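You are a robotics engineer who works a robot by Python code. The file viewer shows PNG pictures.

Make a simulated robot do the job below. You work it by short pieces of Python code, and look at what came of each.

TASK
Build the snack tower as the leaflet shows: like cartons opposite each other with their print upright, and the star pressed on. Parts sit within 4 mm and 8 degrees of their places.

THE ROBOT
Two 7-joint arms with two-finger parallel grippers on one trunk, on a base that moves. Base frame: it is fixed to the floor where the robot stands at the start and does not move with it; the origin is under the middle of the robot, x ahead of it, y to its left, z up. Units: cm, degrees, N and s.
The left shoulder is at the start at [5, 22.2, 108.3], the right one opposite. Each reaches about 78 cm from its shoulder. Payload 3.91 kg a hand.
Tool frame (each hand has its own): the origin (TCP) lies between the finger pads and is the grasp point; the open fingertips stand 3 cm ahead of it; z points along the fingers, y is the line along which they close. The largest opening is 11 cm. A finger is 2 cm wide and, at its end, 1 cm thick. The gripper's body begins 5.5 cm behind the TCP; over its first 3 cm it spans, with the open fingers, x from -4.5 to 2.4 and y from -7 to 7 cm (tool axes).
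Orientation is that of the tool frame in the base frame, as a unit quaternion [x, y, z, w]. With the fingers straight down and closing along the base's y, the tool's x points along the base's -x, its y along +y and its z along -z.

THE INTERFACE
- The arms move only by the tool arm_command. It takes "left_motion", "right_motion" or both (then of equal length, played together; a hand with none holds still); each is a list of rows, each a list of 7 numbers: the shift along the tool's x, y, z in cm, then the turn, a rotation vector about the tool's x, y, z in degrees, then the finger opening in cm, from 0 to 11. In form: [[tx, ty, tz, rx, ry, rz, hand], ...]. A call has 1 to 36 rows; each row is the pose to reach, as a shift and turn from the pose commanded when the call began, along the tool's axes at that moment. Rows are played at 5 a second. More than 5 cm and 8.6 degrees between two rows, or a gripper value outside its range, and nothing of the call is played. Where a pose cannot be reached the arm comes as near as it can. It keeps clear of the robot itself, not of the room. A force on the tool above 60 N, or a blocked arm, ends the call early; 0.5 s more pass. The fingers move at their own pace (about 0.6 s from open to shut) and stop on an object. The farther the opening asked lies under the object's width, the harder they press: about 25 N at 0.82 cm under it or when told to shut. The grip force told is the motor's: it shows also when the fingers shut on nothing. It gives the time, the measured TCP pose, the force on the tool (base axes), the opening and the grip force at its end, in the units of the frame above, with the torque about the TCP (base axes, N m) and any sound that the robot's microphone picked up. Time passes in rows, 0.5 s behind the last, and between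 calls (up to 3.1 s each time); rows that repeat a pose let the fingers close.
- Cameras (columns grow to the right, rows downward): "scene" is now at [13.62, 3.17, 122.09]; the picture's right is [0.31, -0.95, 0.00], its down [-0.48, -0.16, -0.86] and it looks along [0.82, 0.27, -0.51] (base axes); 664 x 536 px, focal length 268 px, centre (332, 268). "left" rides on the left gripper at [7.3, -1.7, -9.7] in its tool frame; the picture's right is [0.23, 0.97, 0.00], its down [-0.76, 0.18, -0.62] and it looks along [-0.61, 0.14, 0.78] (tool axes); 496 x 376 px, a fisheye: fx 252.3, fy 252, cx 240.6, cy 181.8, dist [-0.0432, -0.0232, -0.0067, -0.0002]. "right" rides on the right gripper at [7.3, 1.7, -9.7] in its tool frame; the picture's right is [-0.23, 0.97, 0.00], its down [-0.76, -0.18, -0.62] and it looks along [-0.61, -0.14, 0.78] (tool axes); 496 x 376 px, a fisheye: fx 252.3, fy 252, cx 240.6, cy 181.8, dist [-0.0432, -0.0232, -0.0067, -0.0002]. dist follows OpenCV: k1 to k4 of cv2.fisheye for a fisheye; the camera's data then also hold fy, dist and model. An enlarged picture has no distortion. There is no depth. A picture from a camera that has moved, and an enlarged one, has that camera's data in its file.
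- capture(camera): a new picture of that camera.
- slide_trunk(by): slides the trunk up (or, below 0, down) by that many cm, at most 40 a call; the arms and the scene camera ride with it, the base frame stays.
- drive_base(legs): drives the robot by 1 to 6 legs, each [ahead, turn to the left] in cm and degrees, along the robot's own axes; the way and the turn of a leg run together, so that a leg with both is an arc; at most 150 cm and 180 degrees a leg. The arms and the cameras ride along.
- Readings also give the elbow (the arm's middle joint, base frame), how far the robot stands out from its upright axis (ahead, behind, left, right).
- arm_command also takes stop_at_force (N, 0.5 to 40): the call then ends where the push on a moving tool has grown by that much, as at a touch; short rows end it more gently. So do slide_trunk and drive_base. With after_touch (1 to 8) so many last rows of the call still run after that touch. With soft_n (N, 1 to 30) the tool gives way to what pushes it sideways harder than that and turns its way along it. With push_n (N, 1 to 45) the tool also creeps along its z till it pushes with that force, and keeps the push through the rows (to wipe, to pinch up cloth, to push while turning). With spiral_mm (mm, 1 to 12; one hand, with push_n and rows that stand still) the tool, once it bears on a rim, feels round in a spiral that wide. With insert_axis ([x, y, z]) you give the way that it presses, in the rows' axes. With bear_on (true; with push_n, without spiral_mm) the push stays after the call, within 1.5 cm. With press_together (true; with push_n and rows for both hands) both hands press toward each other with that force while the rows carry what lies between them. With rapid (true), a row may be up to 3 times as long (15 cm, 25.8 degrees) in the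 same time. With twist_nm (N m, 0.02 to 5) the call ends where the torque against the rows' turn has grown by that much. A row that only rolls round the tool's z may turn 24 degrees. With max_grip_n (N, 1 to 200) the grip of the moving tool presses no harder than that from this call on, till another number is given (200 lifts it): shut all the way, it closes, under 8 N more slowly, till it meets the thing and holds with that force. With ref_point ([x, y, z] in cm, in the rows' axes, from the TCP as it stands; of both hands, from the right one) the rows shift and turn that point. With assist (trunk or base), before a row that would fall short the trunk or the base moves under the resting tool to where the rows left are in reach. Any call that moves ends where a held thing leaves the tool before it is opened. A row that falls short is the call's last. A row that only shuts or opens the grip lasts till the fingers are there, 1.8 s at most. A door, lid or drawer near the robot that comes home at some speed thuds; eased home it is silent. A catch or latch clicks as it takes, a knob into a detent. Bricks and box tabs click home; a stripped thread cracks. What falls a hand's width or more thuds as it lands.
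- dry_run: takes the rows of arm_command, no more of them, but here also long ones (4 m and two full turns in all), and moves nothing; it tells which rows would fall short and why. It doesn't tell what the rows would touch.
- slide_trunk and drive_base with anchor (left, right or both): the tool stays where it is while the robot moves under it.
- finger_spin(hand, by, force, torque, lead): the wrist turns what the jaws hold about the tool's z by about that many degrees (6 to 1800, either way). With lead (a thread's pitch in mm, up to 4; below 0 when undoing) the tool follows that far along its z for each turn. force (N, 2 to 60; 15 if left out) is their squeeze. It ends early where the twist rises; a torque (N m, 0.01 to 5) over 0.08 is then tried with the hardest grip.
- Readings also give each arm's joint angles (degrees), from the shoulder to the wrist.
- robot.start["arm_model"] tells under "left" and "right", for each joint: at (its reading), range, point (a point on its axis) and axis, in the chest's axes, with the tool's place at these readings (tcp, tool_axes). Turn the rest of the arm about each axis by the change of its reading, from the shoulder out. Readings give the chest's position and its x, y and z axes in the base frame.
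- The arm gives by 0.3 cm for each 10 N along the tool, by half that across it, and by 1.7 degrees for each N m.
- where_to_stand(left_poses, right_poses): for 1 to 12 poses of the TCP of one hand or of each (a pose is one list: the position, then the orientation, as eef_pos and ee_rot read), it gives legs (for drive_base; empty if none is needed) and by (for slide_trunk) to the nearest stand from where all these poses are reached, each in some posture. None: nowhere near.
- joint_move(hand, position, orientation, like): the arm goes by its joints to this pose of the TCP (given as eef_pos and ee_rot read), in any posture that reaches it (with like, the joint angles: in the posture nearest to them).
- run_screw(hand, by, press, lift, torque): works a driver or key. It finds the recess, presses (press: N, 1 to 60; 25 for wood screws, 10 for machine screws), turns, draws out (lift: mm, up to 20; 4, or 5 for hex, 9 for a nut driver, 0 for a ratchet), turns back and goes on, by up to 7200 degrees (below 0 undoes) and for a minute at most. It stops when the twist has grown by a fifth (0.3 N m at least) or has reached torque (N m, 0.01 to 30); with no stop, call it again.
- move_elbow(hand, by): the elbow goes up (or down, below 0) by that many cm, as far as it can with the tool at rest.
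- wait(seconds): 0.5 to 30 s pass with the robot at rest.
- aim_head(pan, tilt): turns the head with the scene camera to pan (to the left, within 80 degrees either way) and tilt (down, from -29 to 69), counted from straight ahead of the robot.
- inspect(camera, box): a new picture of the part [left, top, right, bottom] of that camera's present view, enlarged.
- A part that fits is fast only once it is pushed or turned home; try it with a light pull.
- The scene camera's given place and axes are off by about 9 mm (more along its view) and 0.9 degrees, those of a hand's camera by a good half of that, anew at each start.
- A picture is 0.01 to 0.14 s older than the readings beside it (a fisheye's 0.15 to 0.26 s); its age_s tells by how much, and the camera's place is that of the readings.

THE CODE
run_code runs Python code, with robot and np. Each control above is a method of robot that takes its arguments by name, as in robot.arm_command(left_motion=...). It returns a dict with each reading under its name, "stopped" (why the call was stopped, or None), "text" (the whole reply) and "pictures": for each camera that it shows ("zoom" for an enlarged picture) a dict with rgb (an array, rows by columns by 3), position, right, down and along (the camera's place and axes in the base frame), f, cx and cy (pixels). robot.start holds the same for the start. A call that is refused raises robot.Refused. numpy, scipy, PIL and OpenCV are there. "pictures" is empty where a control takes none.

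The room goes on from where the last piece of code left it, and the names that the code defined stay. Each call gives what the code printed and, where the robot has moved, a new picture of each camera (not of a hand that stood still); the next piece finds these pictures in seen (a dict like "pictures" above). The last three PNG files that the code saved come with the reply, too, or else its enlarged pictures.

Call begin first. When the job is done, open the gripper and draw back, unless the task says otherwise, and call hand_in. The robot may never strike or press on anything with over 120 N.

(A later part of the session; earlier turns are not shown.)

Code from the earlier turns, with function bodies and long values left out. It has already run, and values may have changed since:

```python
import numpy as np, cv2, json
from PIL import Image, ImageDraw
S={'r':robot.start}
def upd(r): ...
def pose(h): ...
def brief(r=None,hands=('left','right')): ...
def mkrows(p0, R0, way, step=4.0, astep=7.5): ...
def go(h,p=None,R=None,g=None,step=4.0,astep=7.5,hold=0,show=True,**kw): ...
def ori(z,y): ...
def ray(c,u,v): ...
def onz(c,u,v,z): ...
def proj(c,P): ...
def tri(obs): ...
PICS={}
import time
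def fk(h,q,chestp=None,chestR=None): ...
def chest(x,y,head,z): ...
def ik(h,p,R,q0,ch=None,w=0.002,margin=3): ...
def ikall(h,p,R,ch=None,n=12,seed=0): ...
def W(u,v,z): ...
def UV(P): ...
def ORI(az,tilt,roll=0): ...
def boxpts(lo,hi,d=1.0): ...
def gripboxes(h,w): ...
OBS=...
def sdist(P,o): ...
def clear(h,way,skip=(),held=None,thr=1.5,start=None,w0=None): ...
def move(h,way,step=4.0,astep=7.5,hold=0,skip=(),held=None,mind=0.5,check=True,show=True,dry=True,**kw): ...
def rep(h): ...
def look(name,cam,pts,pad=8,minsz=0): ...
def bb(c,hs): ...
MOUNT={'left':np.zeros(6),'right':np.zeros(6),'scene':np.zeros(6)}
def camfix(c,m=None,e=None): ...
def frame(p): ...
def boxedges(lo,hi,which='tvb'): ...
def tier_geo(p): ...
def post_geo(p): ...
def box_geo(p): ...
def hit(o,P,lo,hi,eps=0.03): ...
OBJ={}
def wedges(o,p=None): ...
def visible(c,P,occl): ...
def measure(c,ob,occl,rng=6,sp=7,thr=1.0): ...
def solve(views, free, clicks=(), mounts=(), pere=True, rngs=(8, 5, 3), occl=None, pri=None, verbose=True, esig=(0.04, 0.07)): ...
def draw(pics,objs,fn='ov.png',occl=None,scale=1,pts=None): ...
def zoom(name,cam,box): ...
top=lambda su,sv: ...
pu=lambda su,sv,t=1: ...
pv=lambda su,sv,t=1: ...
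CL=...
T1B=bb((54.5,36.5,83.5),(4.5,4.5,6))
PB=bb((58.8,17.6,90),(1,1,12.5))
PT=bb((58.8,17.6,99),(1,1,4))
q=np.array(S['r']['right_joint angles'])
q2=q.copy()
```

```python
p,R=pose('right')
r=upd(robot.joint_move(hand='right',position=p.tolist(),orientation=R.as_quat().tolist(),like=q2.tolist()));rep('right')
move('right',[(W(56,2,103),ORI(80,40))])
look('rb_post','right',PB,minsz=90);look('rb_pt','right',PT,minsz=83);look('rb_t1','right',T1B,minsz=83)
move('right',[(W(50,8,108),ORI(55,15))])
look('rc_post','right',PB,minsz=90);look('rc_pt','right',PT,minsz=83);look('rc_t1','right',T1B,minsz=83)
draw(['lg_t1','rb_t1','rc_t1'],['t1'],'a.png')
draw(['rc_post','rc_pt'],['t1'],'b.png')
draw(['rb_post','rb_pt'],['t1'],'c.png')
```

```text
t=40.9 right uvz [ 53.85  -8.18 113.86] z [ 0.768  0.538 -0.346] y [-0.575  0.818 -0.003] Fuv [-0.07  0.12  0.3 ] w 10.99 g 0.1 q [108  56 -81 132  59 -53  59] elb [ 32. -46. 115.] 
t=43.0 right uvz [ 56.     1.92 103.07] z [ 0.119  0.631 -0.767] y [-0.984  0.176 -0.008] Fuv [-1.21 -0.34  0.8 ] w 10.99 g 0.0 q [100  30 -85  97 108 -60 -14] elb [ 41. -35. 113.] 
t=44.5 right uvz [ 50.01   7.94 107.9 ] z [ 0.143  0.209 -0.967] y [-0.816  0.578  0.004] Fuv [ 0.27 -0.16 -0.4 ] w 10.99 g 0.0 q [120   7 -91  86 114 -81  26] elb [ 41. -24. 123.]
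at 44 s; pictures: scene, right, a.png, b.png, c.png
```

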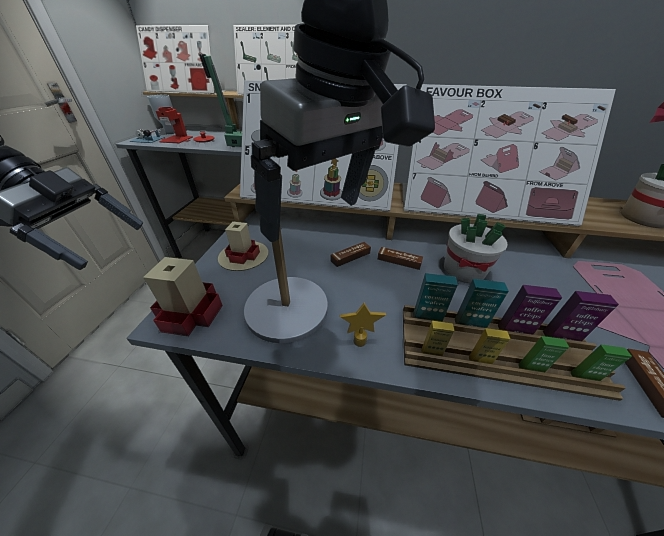

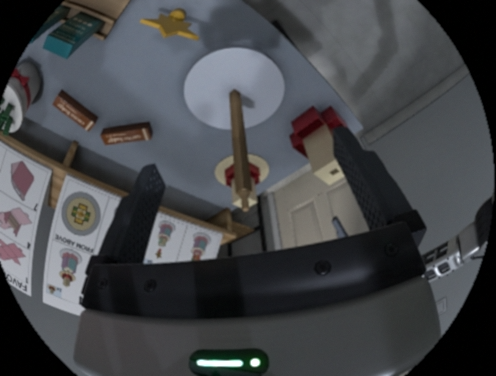

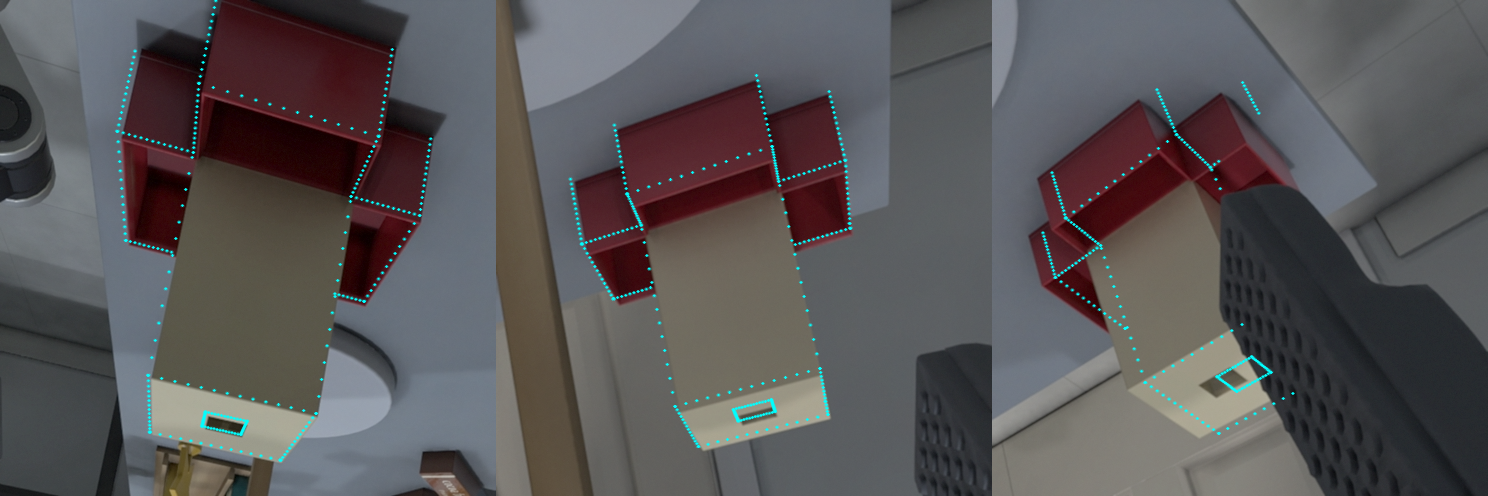

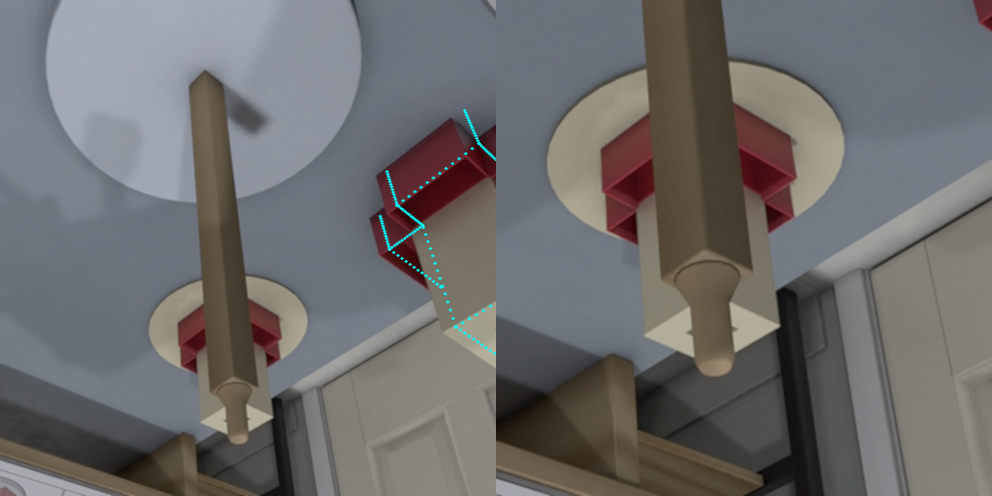

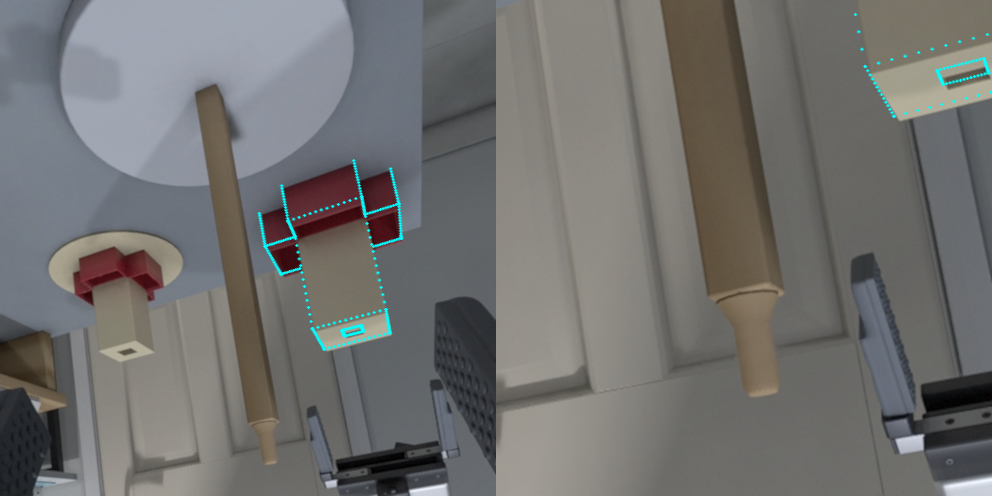

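```python
OBJ['post']=dict(geo=post_geo,p=dict(u=58.8,v=17.6,z=79,yaw=0,a=.7,H=21))
bot=lambda su,sv:(lambda p:(su*p['a'],sv*p['a'],0))
CL['rb_t1']=[(top(1,-1),181,413),(top(-1,-1),324,374),(top(1,1),206,451),(top(-1,1),333,418),(pv(1,-1),134,202),(pv(-1,-1),276,158)]
CL['rc_t1']=[(top(1,-1),137,391),(top(1,1),208,438),(pv(1,-1),60,223),(pv(-1,-1),165,150)]
CL['lg_t1']=[(top(-1,1),152,377),(top(1,1),317,415),(top(1,-1),281,463),(top(-1,-1),152,434),(pv(-1,1),202,93),(pv(1,1),381,146)]
CP={'le_pt':[(top(-1,1),192,185),(top(1,1),271,191)],'lf_pt':[(top(-1,-1),200,155),(top(-1,1),254,149),(top(1,1),288,180)],
's1_post':[(top(-1,1),303,171),(top(-1,-1),329,175),(top(1,-1),342,164),(bot(-1,1),354,481),(bot(-1,-1),376,485),(bot(1,-1),382,470)],
's_post':[(top(-1,1),267,75),(top(-1,-1),295,79),(top(1,-1),305,66),(bot(-1,1),313,403),(bot(-1,-1),338,406),(bot(1,-1),344,391)],
'rc_pt':[(top(-1,-1),213,251),(top(1,-1),167,282),(top(-1,1),256,273)],'rc_post':[(bot(-1,-1),205,71),(bot(1,-1),189,87),(bot(-1,1),224,83)],
'rb_pt':[(top(1,-1),211,294),(top(-1,-1),271,282),(top(-1,1),288,292)],'rb_post':[(bot(1,-1),196,92),(bot(-1,-1),215,85)],
'ra_pt':[(top(-1,-1),226,246),(top(1,-1),186,266),(top(-1,1),260,258)],'ra_post':[(bot(-1,-1),190,79),(bot(1,-1),175,92)]}
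ck=[(n,'t1',f,np.array([a,b])) for n in CL for f,a,b in CL[n]]+[(n,'post',f,np.array([a,b])) for n in CP for f,a,b in CP[n]]
FREE={'t1':['u','v','z','yaw','a','H','pw','pr','ph'],'post':['u','v','z','yaw','a','H']}
t=time.time()
solve([],FREE,ck,mounts=['left','scene','right'],rngs=(0,));print(time.time()-t)
FREE['t1'].append('hh')
VW=[(n,'t1') for n in list(CL)+['s1_t1']]+[(n,'post') for n in list(CP)+['le_post','lf_post','l0_post']]
solve(VW,FREE,[],mounts=['left','scene','right'],rngs=(5,3),occl=['t1','post']);print(time.time()-t)
draw(['le_pt','lf_pt','rb_pt'],['post'],'a.png')
draw(['rc_pt','s1_post','le_post'],['post'],'b.png')
```

```text
{('click', 'la_t1'): [2.3, 0.6, 1.9, 0.7, 1.3, 0.7, 1.4, 1.0, 0.8, 2.0], ('click', 'lb_t1'): [2.2, 2.7, 2.6, 0.6, 1.2, 4.2, 1.7, 3.2, 1.1, 1.2], ('click', 'ld_t1'): [0.7, 1.2, 0.8, 0.9, 0.5, 1.7, 2.0, 3.4, 1.0, 0.6], ('click', 'lc_t1'): [2.3, 0.9, 2.6, 1.0, 0.3, 1.0, 1.4, 1.5, 0.8, 0.9], ('click', 'l0_t1'): [0.5, 0.8, 2.3, 0.6], ('click', 's_t1'): [1.0, 1.1, 1.8, 0.4, 2.8, 1.5, 0.7, 1.0], ('click', 'rb_t1'): [1.5, 1.1, 2.3, 2.0, 1.4, 1.7], ('click', 'rc_t1'): [1.6, 3.4, 4.1, 5.2], ('click', 'lg_t1'): [1.4, 1.4, 1.2, 0.6, 1.1, 2.5], ('click', 'le_pt'): [13.2, 11.6], ('click', 'lf_pt'): [1.8, 1.8, 1.5], ('click', 's1_post'): [1.9, 2.7, 3.3, 1.5, 0.4, 1.8], ('click', 's_post'): [1.9, 1.2, 1.5, 1.3, 0.8, 2.2], ('click', 'rc_pt'): [2.1, 0.1, 5.1], ('click', 'rc_post'): [2.5, 2.3, 2.2], ('click', 'rb_pt'): [1.7, 0.4, 0.7], ('click', 'rb_post'): [2.7, 0.4], ('click', 'ra_pt'): [0.6, 2.4, 0.8], ('click', 'ra_post'): [3.5, 3.2]}
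t1 u=54.49(0.04) v=36.36(0.04) z=78.26(0.12) yaw=0.33(0.19) a=2.87(0.01) H=11.65(0.06) pw=2.85(0.01) pr=5.48(0.02) ph=3.48(0.05)
post u=58.56(0.05) v=17.38(0.06) z=80.57(0.14) yaw=1.39(0.78) a=0.65(0.01) H=19.51(0.10)
left [-0.11  0.37  0.86  0.36  0.   -0.75] [0.07 0.11 0.09 0.13 0.14 0.14]
scene [-0.48 -0.18  0.63  0.47  0.12 -0.45] [0.2  0.24 0.23 0.23 0.22 0.16]
right [ 0.27  0.03  0.25  0.15  0.19 -0.07] [0.13 0.13 0.12 0.17 0.18 0.13]
max e [0.11 0.11 0.05 0.17 0.3  0.07]
16.037442207336426
{('la_t1', 't1'): (61, 0.34), ('lb_t1', 't1'): (74, 0.77), ('ld_t1', 't1'): (38, 0.36), ('lc_t1', 't1'): (75, 0.72), ('l0_t1', 't1'): (86, 0.28), ('s_t1', 't1'): (90, 0.79), ('rb_t1', 't1'): (68, 0.7), ('rc_t1', 't1'): (28, 1.91), ('lg_t1', 't1'): (45, 0.78), ('s1_t1', 't1'): (90, 0.32), ('lf_pt', 'post'): (51, 0.83), ('s1_post', 'post'): (147, 0.14), ('s_post', 'post'): (154, 0.29), ('rc_pt', 'post'): (86, 0.68), ('rc_post', 'post'): (148, 0.4), ('rb_pt', 'post'): (73, 0.42), ('rb_post', 'post'): (151, 0.22), ('ra_pt', 'post'): (35, 0.33), ('ra_post', 'post'): (111, 0.47), ('lf_post', 'post'): (138, 0.33), ('l0_post', 'post'): (99, 0.48)}
t1 u=54.46(0.04) v=36.39(0.04) z=1829.41(31.06) yaw=0.16(0.17) a=2.92(0.04) H=-49854872384977.80(0.00) pw=2.88(0.05) pr=5.51(0.04) ph=-1747.72(31.06) hh=-141634.34(0.00)
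post u=58.72(0.08) v=17.27(0.06) z=79.99(0.16) yaw=-1.77(0.35) a=0.66(0.00) H=19.85(0.12)
left [ 0.01  0.32  0.62  0.26 -0.26 -0.64] [0.07 0.13 0.12 0.16 0.12 0.11]
scene [-0.25 -0.16  0.24  0.27  0.18 -0.38] [0.19 0.24 0.23 0.24 0.19 0.15]
right [ 0.26 -0.18  0.32  0.01 -0.19  0.29] [0.11 0.13 0.16 0.19 0.15 0.1 ]
max e [0.13 0.07 0.04 0.11 0.23 0.05]
56.59572124481201
at 44 s; pictures: a.png, b.png
```

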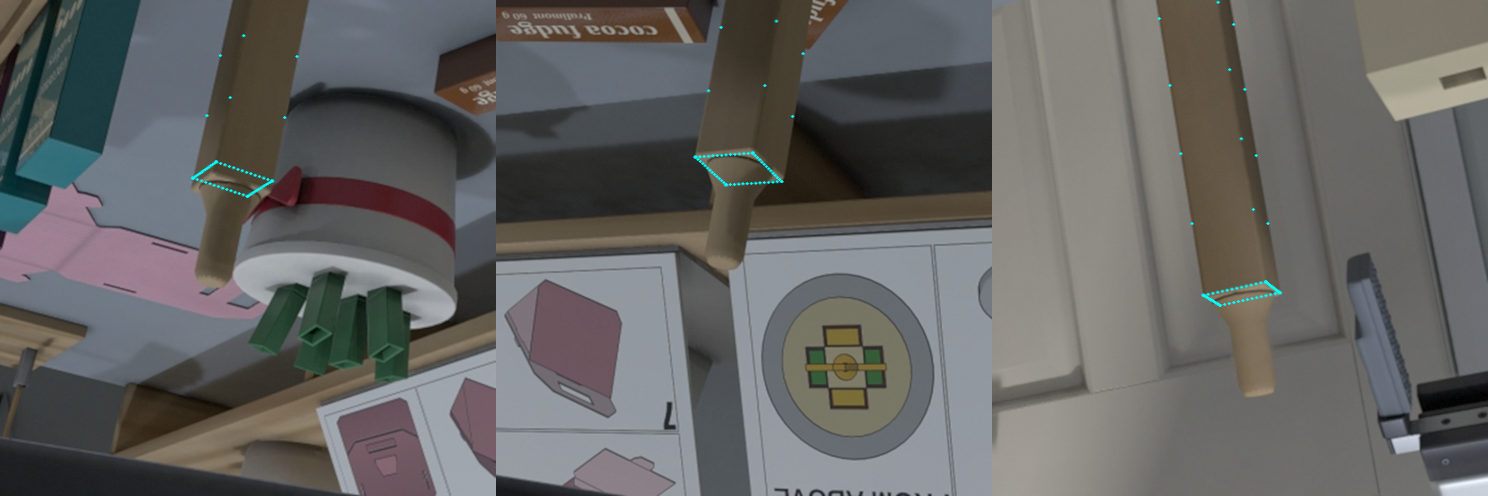

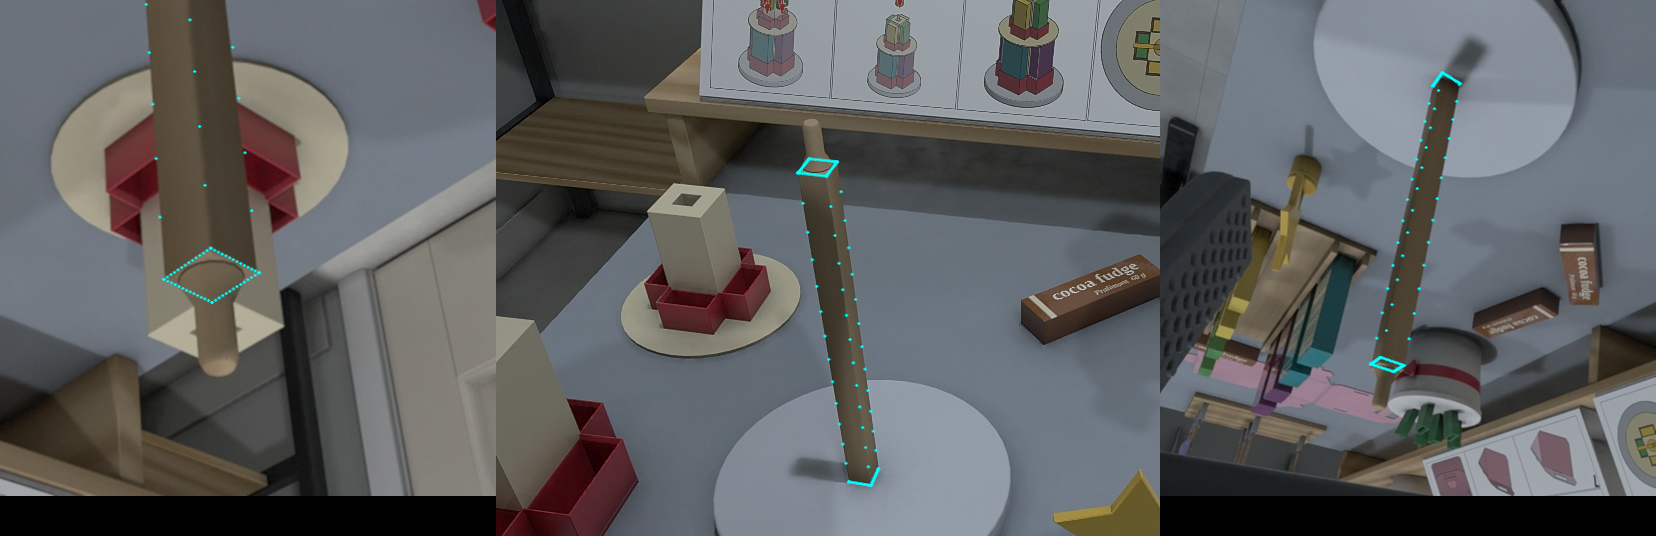

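```python
def tier_geo(p):
    a,H,hh,pw,pr,ph=[p[k] for k in('a','H','hh','pw','pr','ph')];zb=p.get('zb',0)
    E=boxedges((-a,-a,ph+.2),(a,a,H),'tv')+boxedges((-hh,-hh,0),(hh,hh,H),'t')
    for k in range(4):
        cs,sn=[(1,0),(0,1),(-1,0),(0,-1)][k];f=lambda x,y,z:(cs*x-sn*y,sn*x+cs*y,z)
        E+=[(f(pr,-pw,ph),f(pr,pw,ph)),(f(pw,pw,ph),f(pr,pw,ph)),(f(pw,-pw,ph),f(pr,-pw,ph)),(f(pr,pw,zb+.3),f(pr,pw,ph)),(f(pr,-pw,zb+.3),f(pr,-pw,ph))]
        E+=[(f(pr,-pw,zb),f(pr,pw,zb)),(f(pw,pw,zb),f(pr,pw,zb)),(f(pw,-pw,zb),f(pr,-pw,zb))]
    B=[((-a,-a,0),(a,a,H)),((-pr,-pw,0),(pr,pw,ph)),((-pw,-pr,0),(pw,pr,ph))]
    return np.array(E),B
def gkey(n): c=PICS[n];return (c['cam'],*np.round(c['position'],2),*np.round(c['along'],4))
def solve(views,free,clicks=(),mounts=(),pere=True,rngs=(8,5,3),occl=None,pri=None,verbose=True,esig=(0.04,0.07),ew=0.4):
    pics=sorted({v[0] for v in views}|{k[0] for k in clicks});G={}
    for n in pics: G.setdefault(gkey(n),[]).append(n)
    G=list(G.values()) if pere else []
    keys=[(o,k) for o in free for k in free[o]]
    def pack(): return np.r_[[OBJ[o]['p'].get(k,0) for o,k in keys],np.ravel([MOUNT[m] for m in mounts]),np.ravel([PICS[g[0]].get('e',np.zeros(6)) for g in G])]
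    def unpack(x):
        for (o,k),v in zip(keys,x): OBJ[o]['p'][k]=float(v)
        i=len(keys)
        for m in mounts: MOUNT[m]=x[i:i+6].copy();i+=6
        for g in G:
            for n in g: PICS[n]['e']=x[i:i+6].copy()
            i+=6
    x00=pack()[:len(keys)];sg0=np.array([5. if k in('yaw','tx','ty') else 1. for o,k in keys])
    for rng in rngs:
        M={v:measure(PICS[v[0]],OBJ[v[1]],[OBJ[n] for n in (occl or [v[1]])],rng) for v in views} if rng else {}
        def res(x,parts=False):
            unpack(x);C={n:camfix(PICS[n]) for n in pics};Es={o:wedges(OBJ[o]) for o in {v[1] for v in M}};R=[(x[:len(keys)]-x00)/sg0];D={}
            for v,m in M.items():
                if not len(m): continue
                px=proj(C[v[0]],Es[v[1]].reshape(-1,3)).reshape(-1,2,2)[m[:,0].astype(int)]
                d=px[:,1]-px[:,0];d/=np.linalg.norm(d,axis=1)[:,None];w=m[:,1:]-px[:,0]
                r=d[:,0]*w[:,1]-d[:,1]*w[:,0]
                if parts: D[v[0]+':'+v[1]]=(len(r),round(float(np.median(np.abs(r))),2))
                R.append(ew*np.sign(r)*np.sqrt(np.log1p(r**2)))
            Fr={o:frame(OBJ[o]['p']) for o in {k[1] for k in clicks}}
            for n,o,fn,uv in clicks:
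                t,Rm=Fr[o];r=proj(C[n],Rm@np.array(fn(OBJ[o]['p']))+t)[0]-uv;R.append(r/1.5)
                if parts: D.setdefault('click:'+n,[]).append(round(float(np.linalg.norm(r)),1))
            for m in mounts: R.append(MOUNT[m]/(.6 if m=='scene' else .4))
            for g in G: R.append(PICS[g[0]]['e']/np.r_[[esig[0]]*3,[esig[1]]*3])
            for (o,k),(mu,sg) in (pri or {}).items(): R.append([(OBJ[o]['p'][k]-mu)/sg])
            return D if parts else np.concatenate(R)
        x=pack()
        for it in range(12):
            r0=res(x);J=np.stack([(res(x+1e-4*e)-r0)/1e-4 for e in np.eye(len(x))],1)
            dx=-np.linalg.solve(J.T@J,J.T@r0)
            for al in(1,.5,.25,.1,0):
                if (res(x+al*dx)**2).sum()<=(r0**2).sum(): break
            x=x+al*dx
            if np.abs(al*dx).max()<3e-3: break
        D=res(x,True)
    sd=np.sqrt(np.diag(np.linalg.pinv(J.T@J)))
    if verbose:
        print(D)
        for o in free: print(o,' '.join(f"{k}={OBJ[o]['p'][k]:.2f}({sd[keys.index((o,k))]:.2f})" for k in free[o]))
        for j,m in enumerate(mounts): print(m,MOUNT[m],sd[len(keys)+6*j:][:6])
        if pere: print('max e',np.abs([PICS[n]['e'] for n in pics]).max(0))
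    return D
OBJ['t1']=dict(geo=tier_geo,p=dict(u=54.49,v=36.36,z=78.2,yaw=0.2,a=2.88,H=11.7,hh=.73,pw=2.86,pr=5.5,ph=3.5))
CP['le_pt']=[(top(-1,1),192,185)]
ck=[(n,'t1',f,np.array([a,b])) for n in CL for f,a,b in CL[n]]+[(n,'post',f,np.array([a,b])) for n in CP for f,a,b in CP[n]]
t=time.time()
solve([],FREE,ck,mounts=['left','scene','right'],rngs=(0,),verbose=False)
solve(VW,FREE,[],mounts=['left','scene','right'],rngs=(5,3),occl=['t1','post']);print(time.time()-t)
for n in PICS:
    if 'e' in PICS[n]: print(n,PICS[n]['e'])
draw(['le_pt','lf_pt','rb_pt'],['post'],'a.png')
draw(['lb_t1','lg_t1','rb_t1'],['t1'],'b.png')
```

```text
{'la_t1:t1': (376, 0.36), 'lb_t1:t1': (349, 0.66), 'ld_t1:t1': (315, 0.35), 'lc_t1:t1': (350, 0.56), 'l0_t1:t1': (400, 0.43), 's_t1:t1': (422, 0.3), 'rb_t1:t1': (291, 0.35), 'rc_t1:t1': (153, 1.33), 'lg_t1:t1': (317, 0.31), 's1_t1:t1': (427, 0.24), 'le_pt:post': (49, 0.32), 'lf_pt:post': (51, 0.8), 's1_post:post': (147, 0.16), 's_post:post': (156, 0.35), 'rc_pt:post': (87, 0.4), 'rc_post:post': (147, 0.34), 'rb_pt:post': (73, 0.75), 'rb_post:post': (151, 0.45), 'ra_pt:post': (35, 0.23), 'ra_post:post': (107, 0.36), 'le_post:post': (128, 0.31), 'lf_post:post': (138, 0.39), 'l0_post:post': (100, 0.32)}
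t1 u=54.52(0.03) v=36.41(0.03) z=78.21(0.09) yaw=0.28(0.11) a=2.89(0.01) H=11.74(0.03) pw=2.87(0.01) pr=5.48(0.01) ph=3.55(0.01) hh=0.75(0.01)
post u=58.80(0.04) v=17.34(0.05) z=79.90(0.11) yaw=-1.69(0.38) a=0.66(0.00) H=19.95(0.08)
left [-0.02  0.34  0.76  0.23 -0.06 -0.77] [0.05 0.07 0.07 0.07 0.09 0.07]
scene [-0.46 -0.09  0.32  0.35  0.32 -0.3 ] [0.12 0.13 0.14 0.1  0.13 0.1 ]
right [ 0.14 -0.27 -0.28 -0.29 -0.13  0.27] [0.09 0.1  0.12 0.11 0.11 0.09]
max e [0.15 0.07 0.05 0.11 0.37 0.08]
18.491782665252686
s_t1 [-0.02 -0.    0.01  0.02 -0.01 -0.02]
s_post [-0.02 -0.    0.01  0.02 -0.01 -0.02]
l0_t1 [-0.01 -0.02 -0.02  0.06 -0.07 -0.08]
l0_post [-0.01 -0.02 -0.02  0.06 -0.07 -0.08]
s1_t1 [ 0.01  0.   -0.01 -0.01  0.02  0.02]
s1_post [ 0.01  0.   -0.01 -0.01  0.02  0.02]
la_t1 [-0.02 -0.07 -0.02  0.1   0.    0.05]
lb_t1 [ 0.12  0.06  0.02 -0.04  0.18 -0.01]
ld_t1 [-0.02  0.06  0.01 -0.11 -0.03 -0.05]
le_post [-0.01 -0.01 -0.01  0.02 -0.    0.03]
le_pt [-0.01 -0.01 -0.01  0.02 -0.    0.03]
lf_post [-0.03 -0.01 -0.    0.01 -0.02  0.06]
lf_pt [-0.03 -0.01 -0.    0.01 -0.02  0.06]
lc_t1 [-0.01  0.02  0.03 -0.06 -0.05  0.01]
lg_t1 [-0.02 -0.02 -0.    0.03 -0.01 -0.03]
ra_post [-0.08  0.02  0.02 -0.04 -0.16 -0.01]
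ra_pt [-0.08  0.02  0.02 -0.04 -0.16 -0.01]
rb_post [-0.07 -0.01  0.03 -0.04 -0.21 -0.02]
rb_pt [-0.07 -0.01  0.03 -0.04 -0.21 -0.02]
rb_t1 [-0.07 -0.01  0.03 -0.04 -0.21 -0.02]
rc_post [ 0.15 -0.01 -0.05  0.08  0.37  0.03]
rc_pt [ 0.15 -0.01 -0.05  0.08  0.37  0.03]
rc_t1 [ 0.15 -0.01 -0.05  0.08  0.37  0.03]
at 44 s; pictures: a.png, b.png
```

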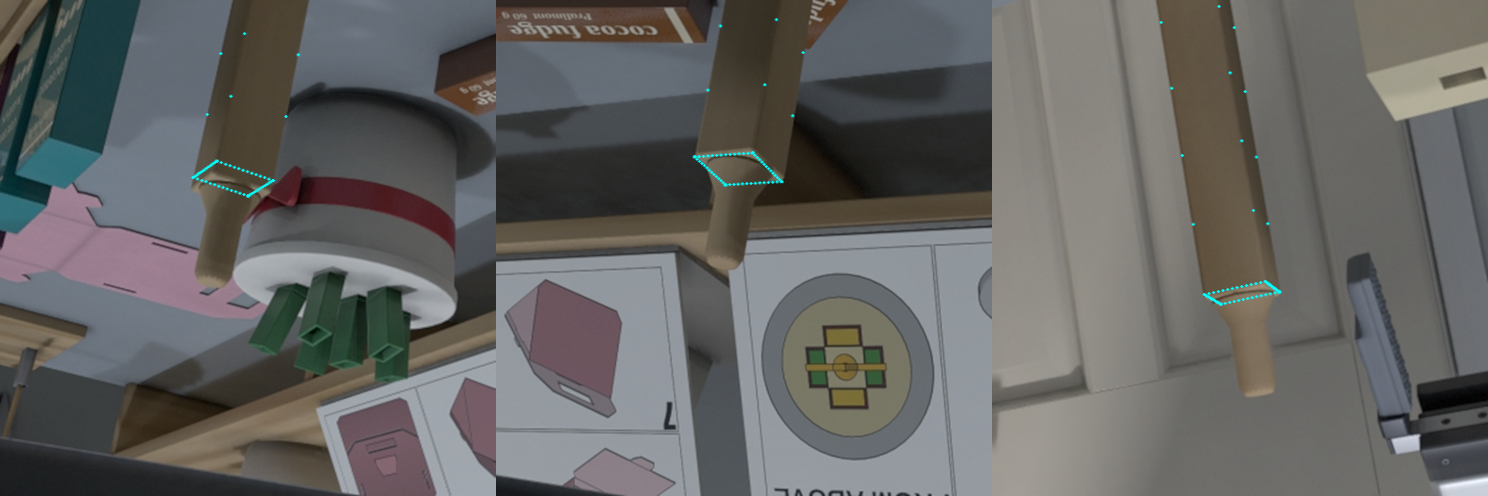

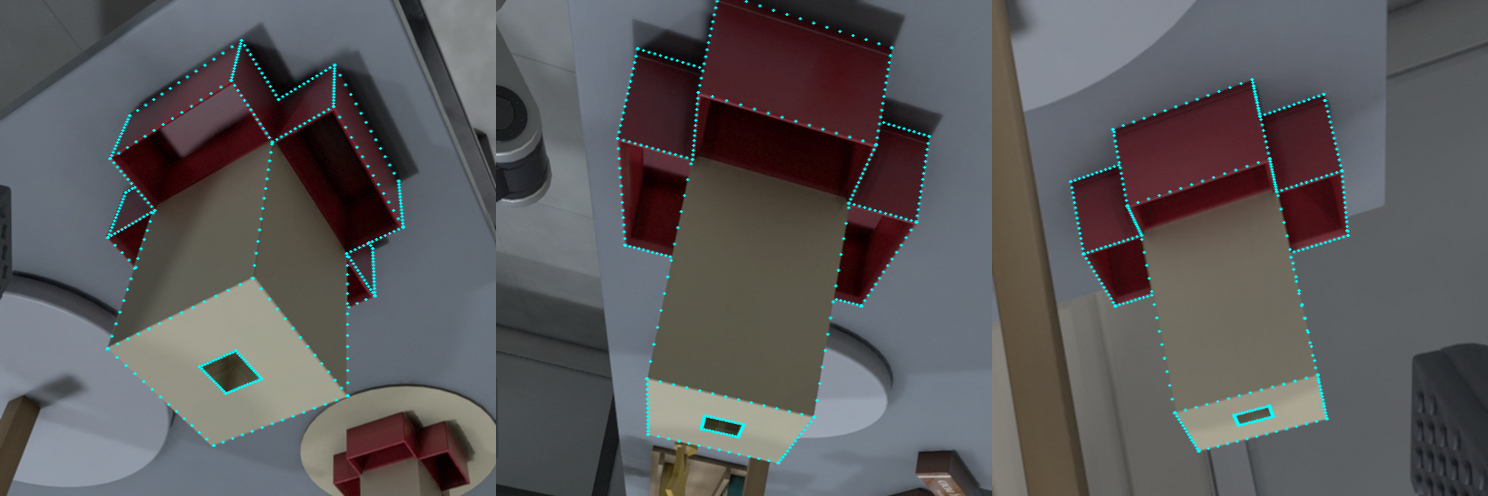

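```python
OBS['table']=((80,-35,73.2),(35,78,5),0);OBS['post']=((58.8,17.35,90),(.7,.7,12.3),0);OBS['base']=((58.8,17.35,79),(9,9,1),0)
OBS['t1']=((54.5,36.4,84.1),(2.9,2.9,5.9),0);OBS['t1p']=((54.5,36.4,80),(5.5,5.5,1.8),0)
move('right',[(W(57,-3,103),ORI(80,45))])
Rg=ORI(-90,50)
p0,R0=pose('left')
way=[(W(54.52,42,92.2),Rg,9),(W(54.52,36.41,87.5),Rg,9),(W(54.52,36.41,113),Rg,9),(W(58.8,17.35,113),Rg,9),(W(58.8,17.35,89.2),Rg,9)]
rows=mkrows(p0,R0,way)
print(len(rows),robot.dry_run(left_motion=rows)['text'])
# finger check
for h in('left','right'):
    p,R=pose(h)
    for s in(1,-1):
        pts=p+R.apply([[x,s*5.5,z] for x in(-1,1) for z in(3,1)])
        look(f'f{h}{s}',h,pts,minsz=83)
    draw([f'f{h}1',f'f{h}-1'],[],h+'.png',pts=p+R.apply([[x,s*5.5,z] for x in(-1,1) for z in(3,2,1,0) for s in(1,-1)]))
```

```text
t=46.2 right uvz [ 57.18  -2.83 102.87] z [ 0.126  0.701 -0.702] y [-0.985  0.173 -0.004] Fuv [-0.51  0.02 -0.4 ] w 10.99 g 0.0 q [ 95  39 -82  99 113 -58 -24] elb [ 39. -40. 111.] 
22 every row is in reach
at 46 s; pictures: scene, right, left.png, right.png
```

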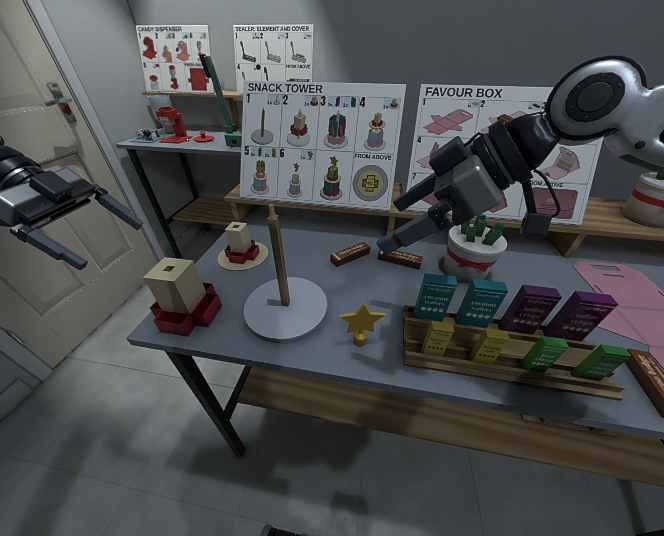

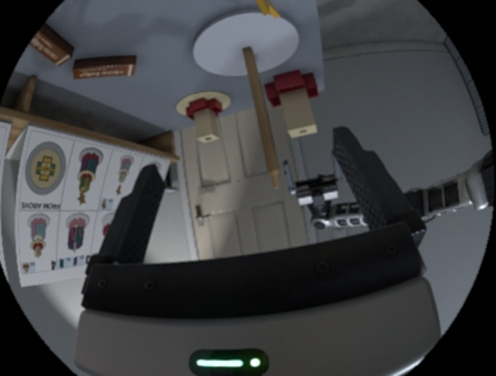

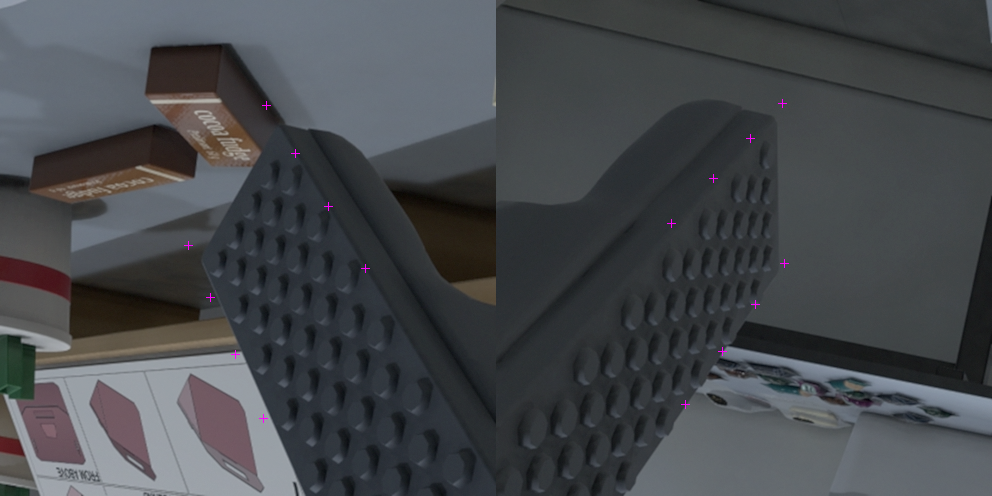

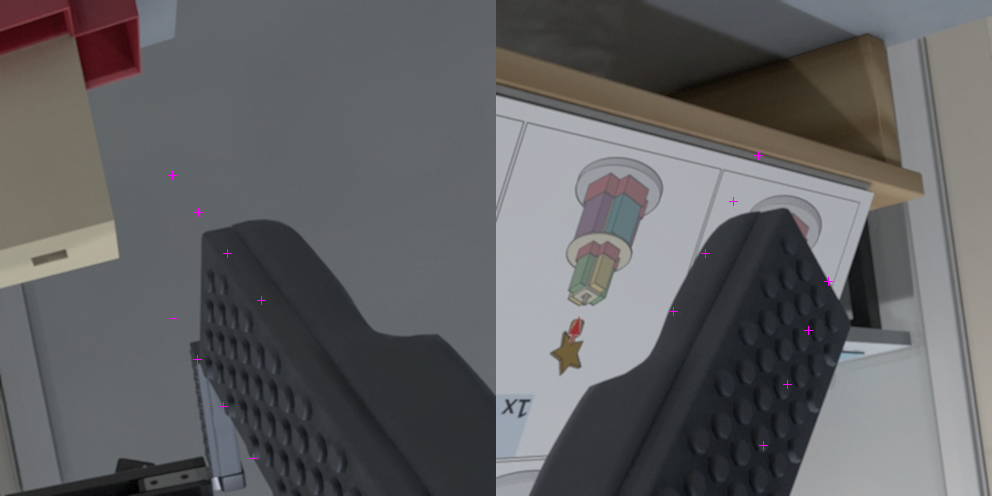

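```python
import inspect as _i
EXTRA=[]
src=_i.getsource(solve) if False else None
OBJ['fing']=dict(geo=None,p=dict(fx=.9,dy=.03,fz=2.9,x0=0))
FC={'fleft1':(1,[(1,281,124),(-1,201,259)]),'fleft-1':(-1,[(1,281,117),(-1,283,266)]),'fright1':(1,[(1,202,233),(-1,200,357)]),'fright-1':(-1,[(1,292,208),(-1,355,322)])}
def fingres():
    R=[];f=OBJ['fing']['p']
    for n,(s,L) in FC.items():
        c=PICS[n];cc=camfix(c,e=np.zeros(6))
        for sx,a,b in L: R.append((proj(cc,c['hp']+c['hR'].apply([sx*f['fx'],s*(5.5+f['dy']),f['fz']]))[0]-[a,b])/2.5)
    return np.ravel(R)
class _P(dict):
    pass
def solve(views,free,clicks=(),mounts=(),pere=True,rngs=(8,5,3),occl=None,pri=None,verbose=True,esig=(0.04,0.12),ew=0.4,extra=None):
    pics=sorted({v[0] for v in views}|{k[0] for k in clicks});G={}
    for n in pics: G.setdefault(gkey(n),[]).append(n)
    G=list(G.values()) if pere else []
    keys=[(o,k) for o in free for k in free[o]]
    def pack(): return np.r_[[OBJ[o]['p'].get(k,0) for o,k in keys],np.ravel([MOUNT[m] for m in mounts]),np.ravel([PICS[g[0]].get('e',np.zeros(6)) for g in G])]
    def unpack(x):
        for (o,k),v in zip(keys,x): OBJ[o]['p'][k]=float(v)
        i=len(keys)
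        for m in mounts: MOUNT[m]=x[i:i+6].copy();i+=6
        for g in G:
            for n in g: PICS[n]['e']=x[i:i+6].copy()
            i+=6
    x00=pack()[:len(keys)];sg0=np.array([5. if k in('yaw','tx','ty') else 1. for o,k in keys])
    for rng in rngs:
        M={v:measure(PICS[v[0]],OBJ[v[1]],[OBJ[n] for n in (occl or [v[1]])],rng) for v in views} if rng else {}
        def res(x,parts=False):
            unpack(x);C={n:camfix(PICS[n]) for n in pics};Es={o:wedges(OBJ[o]) for o in {v[1] for v in M}};R=[(x[:len(keys)]-x00)/sg0];D={}
            for v,m in M.items():
                if not len(m): continue
                px=proj(C[v[0]],Es[v[1]].reshape(-1,3)).reshape(-1,2,2)[m[:,0].astype(int)]
                d=px[:,1]-px[:,0];d/=np.linalg.norm(d,axis=1)[:,None];w=m[:,1:]-px[:,0]
                r=d[:,0]*w[:,1]-d[:,1]*w[:,0]
                if parts: D[v[0]+':'+v[1]]=(len(r),round(float(np.median(np.abs(r))),2))
                R.append(ew*np.sign(r)*np.sqrt(np.log1p(r**2)))
            Fr={o:frame(OBJ[o]['p']) for o in {k[1] for k in clicks}}
            for n,o,fn,uv in clicks:
                t,Rm=Fr[o];r=proj(C[n],Rm@np.array(fn(OBJ[o]['p']))+t)[0]-uv;R.append(r/1.5)
                if parts: D.setdefault('click:'+n,[]).append(round(float(np.linalg.norm(r)),1))
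            for m in mounts: R.append(MOUNT[m]/(.6 if m=='scene' else .4))
            for g in G: R.append(PICS[g[0]]['e']/np.r_[[esig[0]]*3,[esig[1]]*3])
            for (o,k),(mu,sg) in (pri or {}).items(): R.append([(OBJ[o]['p'][k]-mu)/sg])
            if extra: R.append(extra())
            return D if parts else np.concatenate(R)
        x=pack()
        for it in range(12):
            r0=res(x);J=np.stack([(res(x+1e-4*e)-r0)/1e-4 for e in np.eye(len(x))],1)
            dx=-np.linalg.solve(J.T@J,J.T@r0)
            for al in(1,.5,.25,.1,0):
                if (res(x+al*dx)**2).sum()<=(r0**2).sum(): break
            x=x+al*dx
            if np.abs(al*dx).max()<3e-3: break
        D=res(x,True)
    sd=np.sqrt(np.diag(np.linalg.pinv(J.T@J)))
    if verbose:
        print(D)
        for o in free: print(o,' '.join(f"{k}={OBJ[o]['p'][k]:.2f}({sd[keys.index((o,k))]:.2f})" for k in free[o]))
        for j,m in enumerate(mounts): print(m,MOUNT[m],sd[len(keys)+6*j:][:6])
        if pere: print('max e',np.abs([PICS[n]['e'] for n in pics]).max(0))
    return D
look('rd_post','right',PB,minsz=90);look('rd_t1','right',T1B,minsz=83)
FREE['fing']=['fx','dy','fz']
solve([],FREE,ck,mounts=['left','scene','right'],rngs=(0,),verbose=False,extra=fingres)
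solve(VW,FREE,[],mounts=['left','scene','right'],rngs=(5,),occl=['t1','post'],extra=fingres,verbose=False)
VW+=[('rd_post','post'),('rd_t1','t1')]
solve(VW,FREE,[],mounts=['left','scene','right'],rngs=(8,4,3),occl=['t1','post'],extra=fingres)
print(fingres()*2.5)
for n in PICS:
    if 'e' in PICS[n]: print(n,PICS[n]['e'])
draw(['rd_post','rd_t1','rc_t1'],['post','t1'],'a.png')
```

```text
{'la_t1:t1': (376, 0.44), 'lb_t1:t1': (352, 0.64), 'ld_t1:t1': (314, 0.32), 'lc_t1:t1': (346, 0.56), 'l0_t1:t1': (398, 0.42), 's_t1:t1': (420, 0.32), 'rb_t1:t1': (295, 0.39), 'rc_t1:t1': (206, 0.65), 'lg_t1:t1': (316, 0.46), 's1_t1:t1': (424, 0.32), 'le_pt:post': (47, 0.66), 'lf_pt:post': (52, 0.8), 's1_post:post': (146, 0.14), 's_post:post': (156, 0.26), 'rc_pt:post': (89, 0.35), 'rc_post:post': (147, 0.44), 'rb_pt:post': (73, 0.65), 'rb_post:post': (150, 0.37), 'ra_pt:post': (54, 0.22), 'ra_post:post': (123, 0.28), 'le_post:post': (127, 0.4), 'lf_post:post': (136, 0.33), 'l0_post:post': (100, 0.31), 'rd_post:post': (147, 0.46), 'rd_t1:t1': (131, 0.63)}
t1 u=54.53(0.03) v=36.37(0.03) z=78.11(0.09) yaw=0.44(0.09) a=2.91(0.01) H=11.79(0.03) pw=2.88(0.01) pr=5.49(0.01) ph=3.67(0.01) hh=0.75(0.01)
post u=58.94(0.03) v=17.25(0.04) z=79.70(0.10) yaw=-1.27(0.35) a=0.67(0.00) H=19.94(0.07)
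fing fx=0.94(0.01) dy=0.07(0.05) fz=2.77(0.14)
left [-0.11  0.29  0.71  0.11  0.11 -0.88] [0.03 0.07 0.08 0.08 0.09 0.07]
scene [-0.13  0.11  0.2   0.52  0.16 -0.25] [0.1  0.13 0.14 0.13 0.13 0.11]
right [-0.28 -0.82 -0.64 -0.81  0.19  0.29] [0.03 0.08 0.09 0.11 0.1  0.07]
max e [0.08 0.05 0.04 0.17 0.63 0.16]
[-2.2   1.64  1.8  -2.04 -0.82  0.46 -0.96  2.6  -0.51 -2.54 -0.8   1.72 -0.52 -0.44 -0.2  -1.24]
s_t1 [-0.    0.    0.    0.03 -0.02 -0.03]
s_post [-0.    0.    0.    0.03 -0.02 -0.03]
l0_t1 [-0.02 -0.01 -0.03  0.09 -0.16 -0.14]
l0_post [-0.02 -0.01 -0.03  0.09 -0.16 -0.14]
s1_t1 [ 0.   -0.   -0.   -0.01  0.02  0.02]
s1_post [ 0.   -0.   -0.   -0.01  0.02  0.02]
la_t1 [-0.03 -0.05 -0.01  0.15 -0.03  0.05]
lb_t1 [ 0.08  0.04  0.   -0.06  0.31 -0.04]
ld_t1 [ 0.    0.04  0.01 -0.17 -0.02 -0.1 ]
le_post [ 0.02 -0.01 -0.    0.04  0.13  0.06]
le_pt [ 0.02 -0.01 -0.    0.04  0.13  0.06]
lf_post [-0.01 -0.03 -0.    0.08 -0.01  0.15]
lf_pt [-0.01 -0.03 -0.    0.08 -0.01  0.15]
lc_t1 [-0.   -0.02  0.03 -0.05 -0.13  0.01]
lg_t1 [ 0.01 -0.02  0.    0.05  0.04  0.02]
ra_post [-0.07  0.02  0.01 -0.07 -0.36  0.06]
ra_pt [-0.07  0.02  0.01 -0.07 -0.36  0.06]
rb_post [-0.03  0.04  0.02 -0.15 -0.21  0.03]
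rb_pt [-0.03  0.04  0.02 -0.15 -0.21  0.03]
rb_t1 [-0.03  0.04  0.02 -0.15 -0.21  0.03]
rc_post [ 0.08  0.01 -0.04 -0.07  0.63 -0.16]
rc_pt [ 0.08  0.01 -0.04 -0.07  0.63 -0.16]
rc_t1 [ 0.08  0.01 -0.04 -0.07  0.63 -0.16]
rd_post [ 0.05 -0.02  0.    0.09  0.06  0.11]
rd_t1 [ 0.05 -0.02  0.    0.09  0.06  0.11]
at 46 s; pictures: a.png
```

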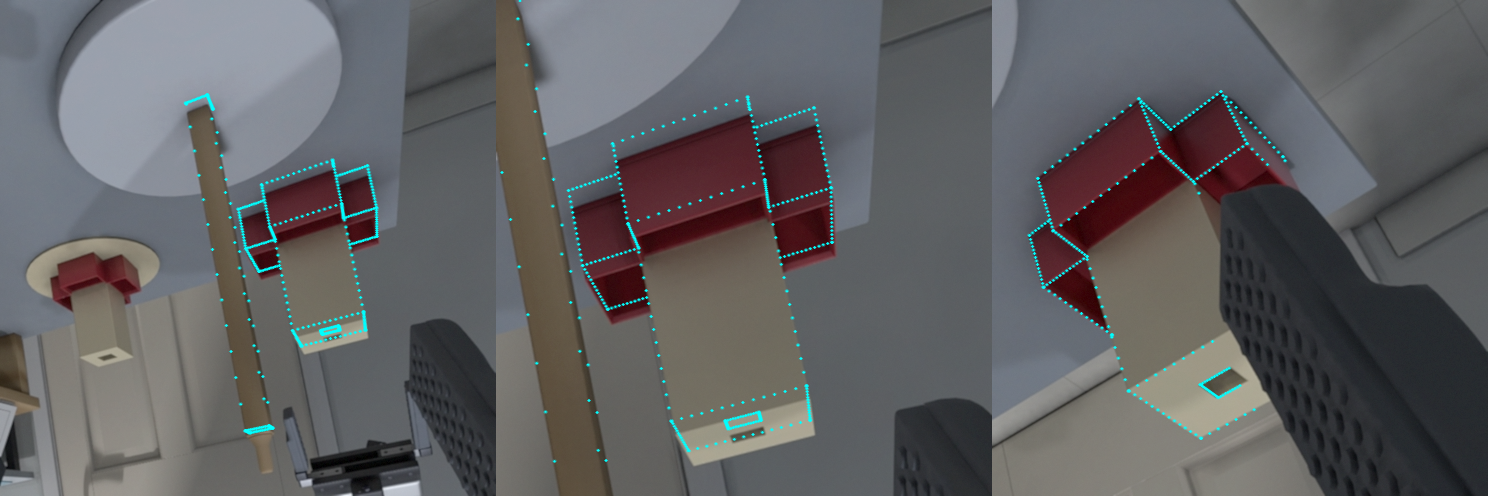

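```python
def settle(s=0.8): return upd(robot.wait(seconds=s))
rep('right');settle();rep('right');settle();rep('right')
print(PICS['rd_t1']['position'],PICS['rd_t1']['along'].tolist(),PICS['fright1']['position'],PICS['fright1']['along'].tolist())
move('right',[(W(50,8,108),ORI(55,15))])
b=[250,90,350,190]
a1=zoom('tmp1','right',b);settle();rep('right');a2=zoom('tmp2','right',b);settle();rep('right');a3=zoom('tmp3','right',b)
for a in(a1,a2,a3): print(a['position'],a['along'].tolist(),a['age_s'])
g=lambda a:cv2.cvtColor(a['rgb'],cv2.COLOR_RGB2GRAY).astype(np.float32)[:250,:250]
print(cv2.phaseCorrelate(g(a1),g(a2)),cv2.phaseCorrelate(g(a2),g(a3)),a1['f'])
Image.fromarray(np.hstack([a['rgb'] for a in(a1,a2,a3)])).save('a.png')
```

```text
t=46.2 right uvz [ 57.18  -2.83 102.87] z [ 0.126  0.701 -0.702] y [-0.985  0.173 -0.004] Fuv [-0.51  0.02 -0.4 ] w 10.99 g 0.0 q [ 95  39 -82  99 113 -58 -24] elb [ 39. -40. 111.] 
t=47.0 right uvz [ 57.18  -2.83 102.87] z [ 0.122  0.701 -0.703] y [-0.985  0.171 -0.   ] Fuv [-0.16 -0.27 -0.4 ] w 10.99 g 0.1 q [ 95  39 -82  99 113 -58 -24] elb [ 39. -40. 111.] 
t=47.8 right uvz [ 57.18  -2.82 102.87] z [ 0.122  0.701 -0.703] y [-0.985  0.171 -0.   ] Fuv [ 0.57 -0.64 -0.9 ] w 10.99 g 0.1 q [ 95  39 -82  99 113 -58 -24] elb [ 39. -40. 111.] 
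[ 55.35  -2.08 104.63] [0.0842, 0.9897, -0.1155] [ 55.35  -2.08 104.63] [0.0842, 0.9897, -0.1155]
t=49.4 right uvz [ 49.94   7.81 108.26] z [ 0.148  0.208 -0.967] y [-0.819  0.574 -0.002] Fuv [ 0.56 -0.23 -0.4 ] w 10.99 g 0.0 q [121   7 -91  86 114 -81  25] elb [ 41. -24. 123.] 
t=50.2 right uvz [ 49.96   7.8  108.23] z [ 0.149  0.21  -0.966] y [-0.82   0.572 -0.002] Fuv [-0.41 -0.01 -0.5 ] w 10.99 g 0.1 q [121   7 -91  86 114 -81  25] elb [ 40. -24. 123.] 
t=51.0 right uvz [ 49.96   7.79 108.23] z [ 0.149  0.21  -0.966] y [-0.82   0.572 -0.002] Fuv [-0.52 -0.91  0.5 ] w 10.99 g 0.2 q [121   7 -91  86 114 -81  25] elb [ 40. -24. 123.] 
[ 41.69  10.69 115.71] [0.4269, 0.6756, -0.6011] 0.216
[ 41.7   10.66 115.77] [0.4261, 0.6796, -0.5971] 0.214
[ 41.71  10.65 115.77] [0.4263, 0.6796, -0.5971] 0.212
((-0.935349874223462, 4.074073074996477), 0.7097294565429687) ((0.14918850375909187, 0.039349912729250036), 1.0245658344726563) 1077.6
at 51 s; pictures: scene, right, a.png
```

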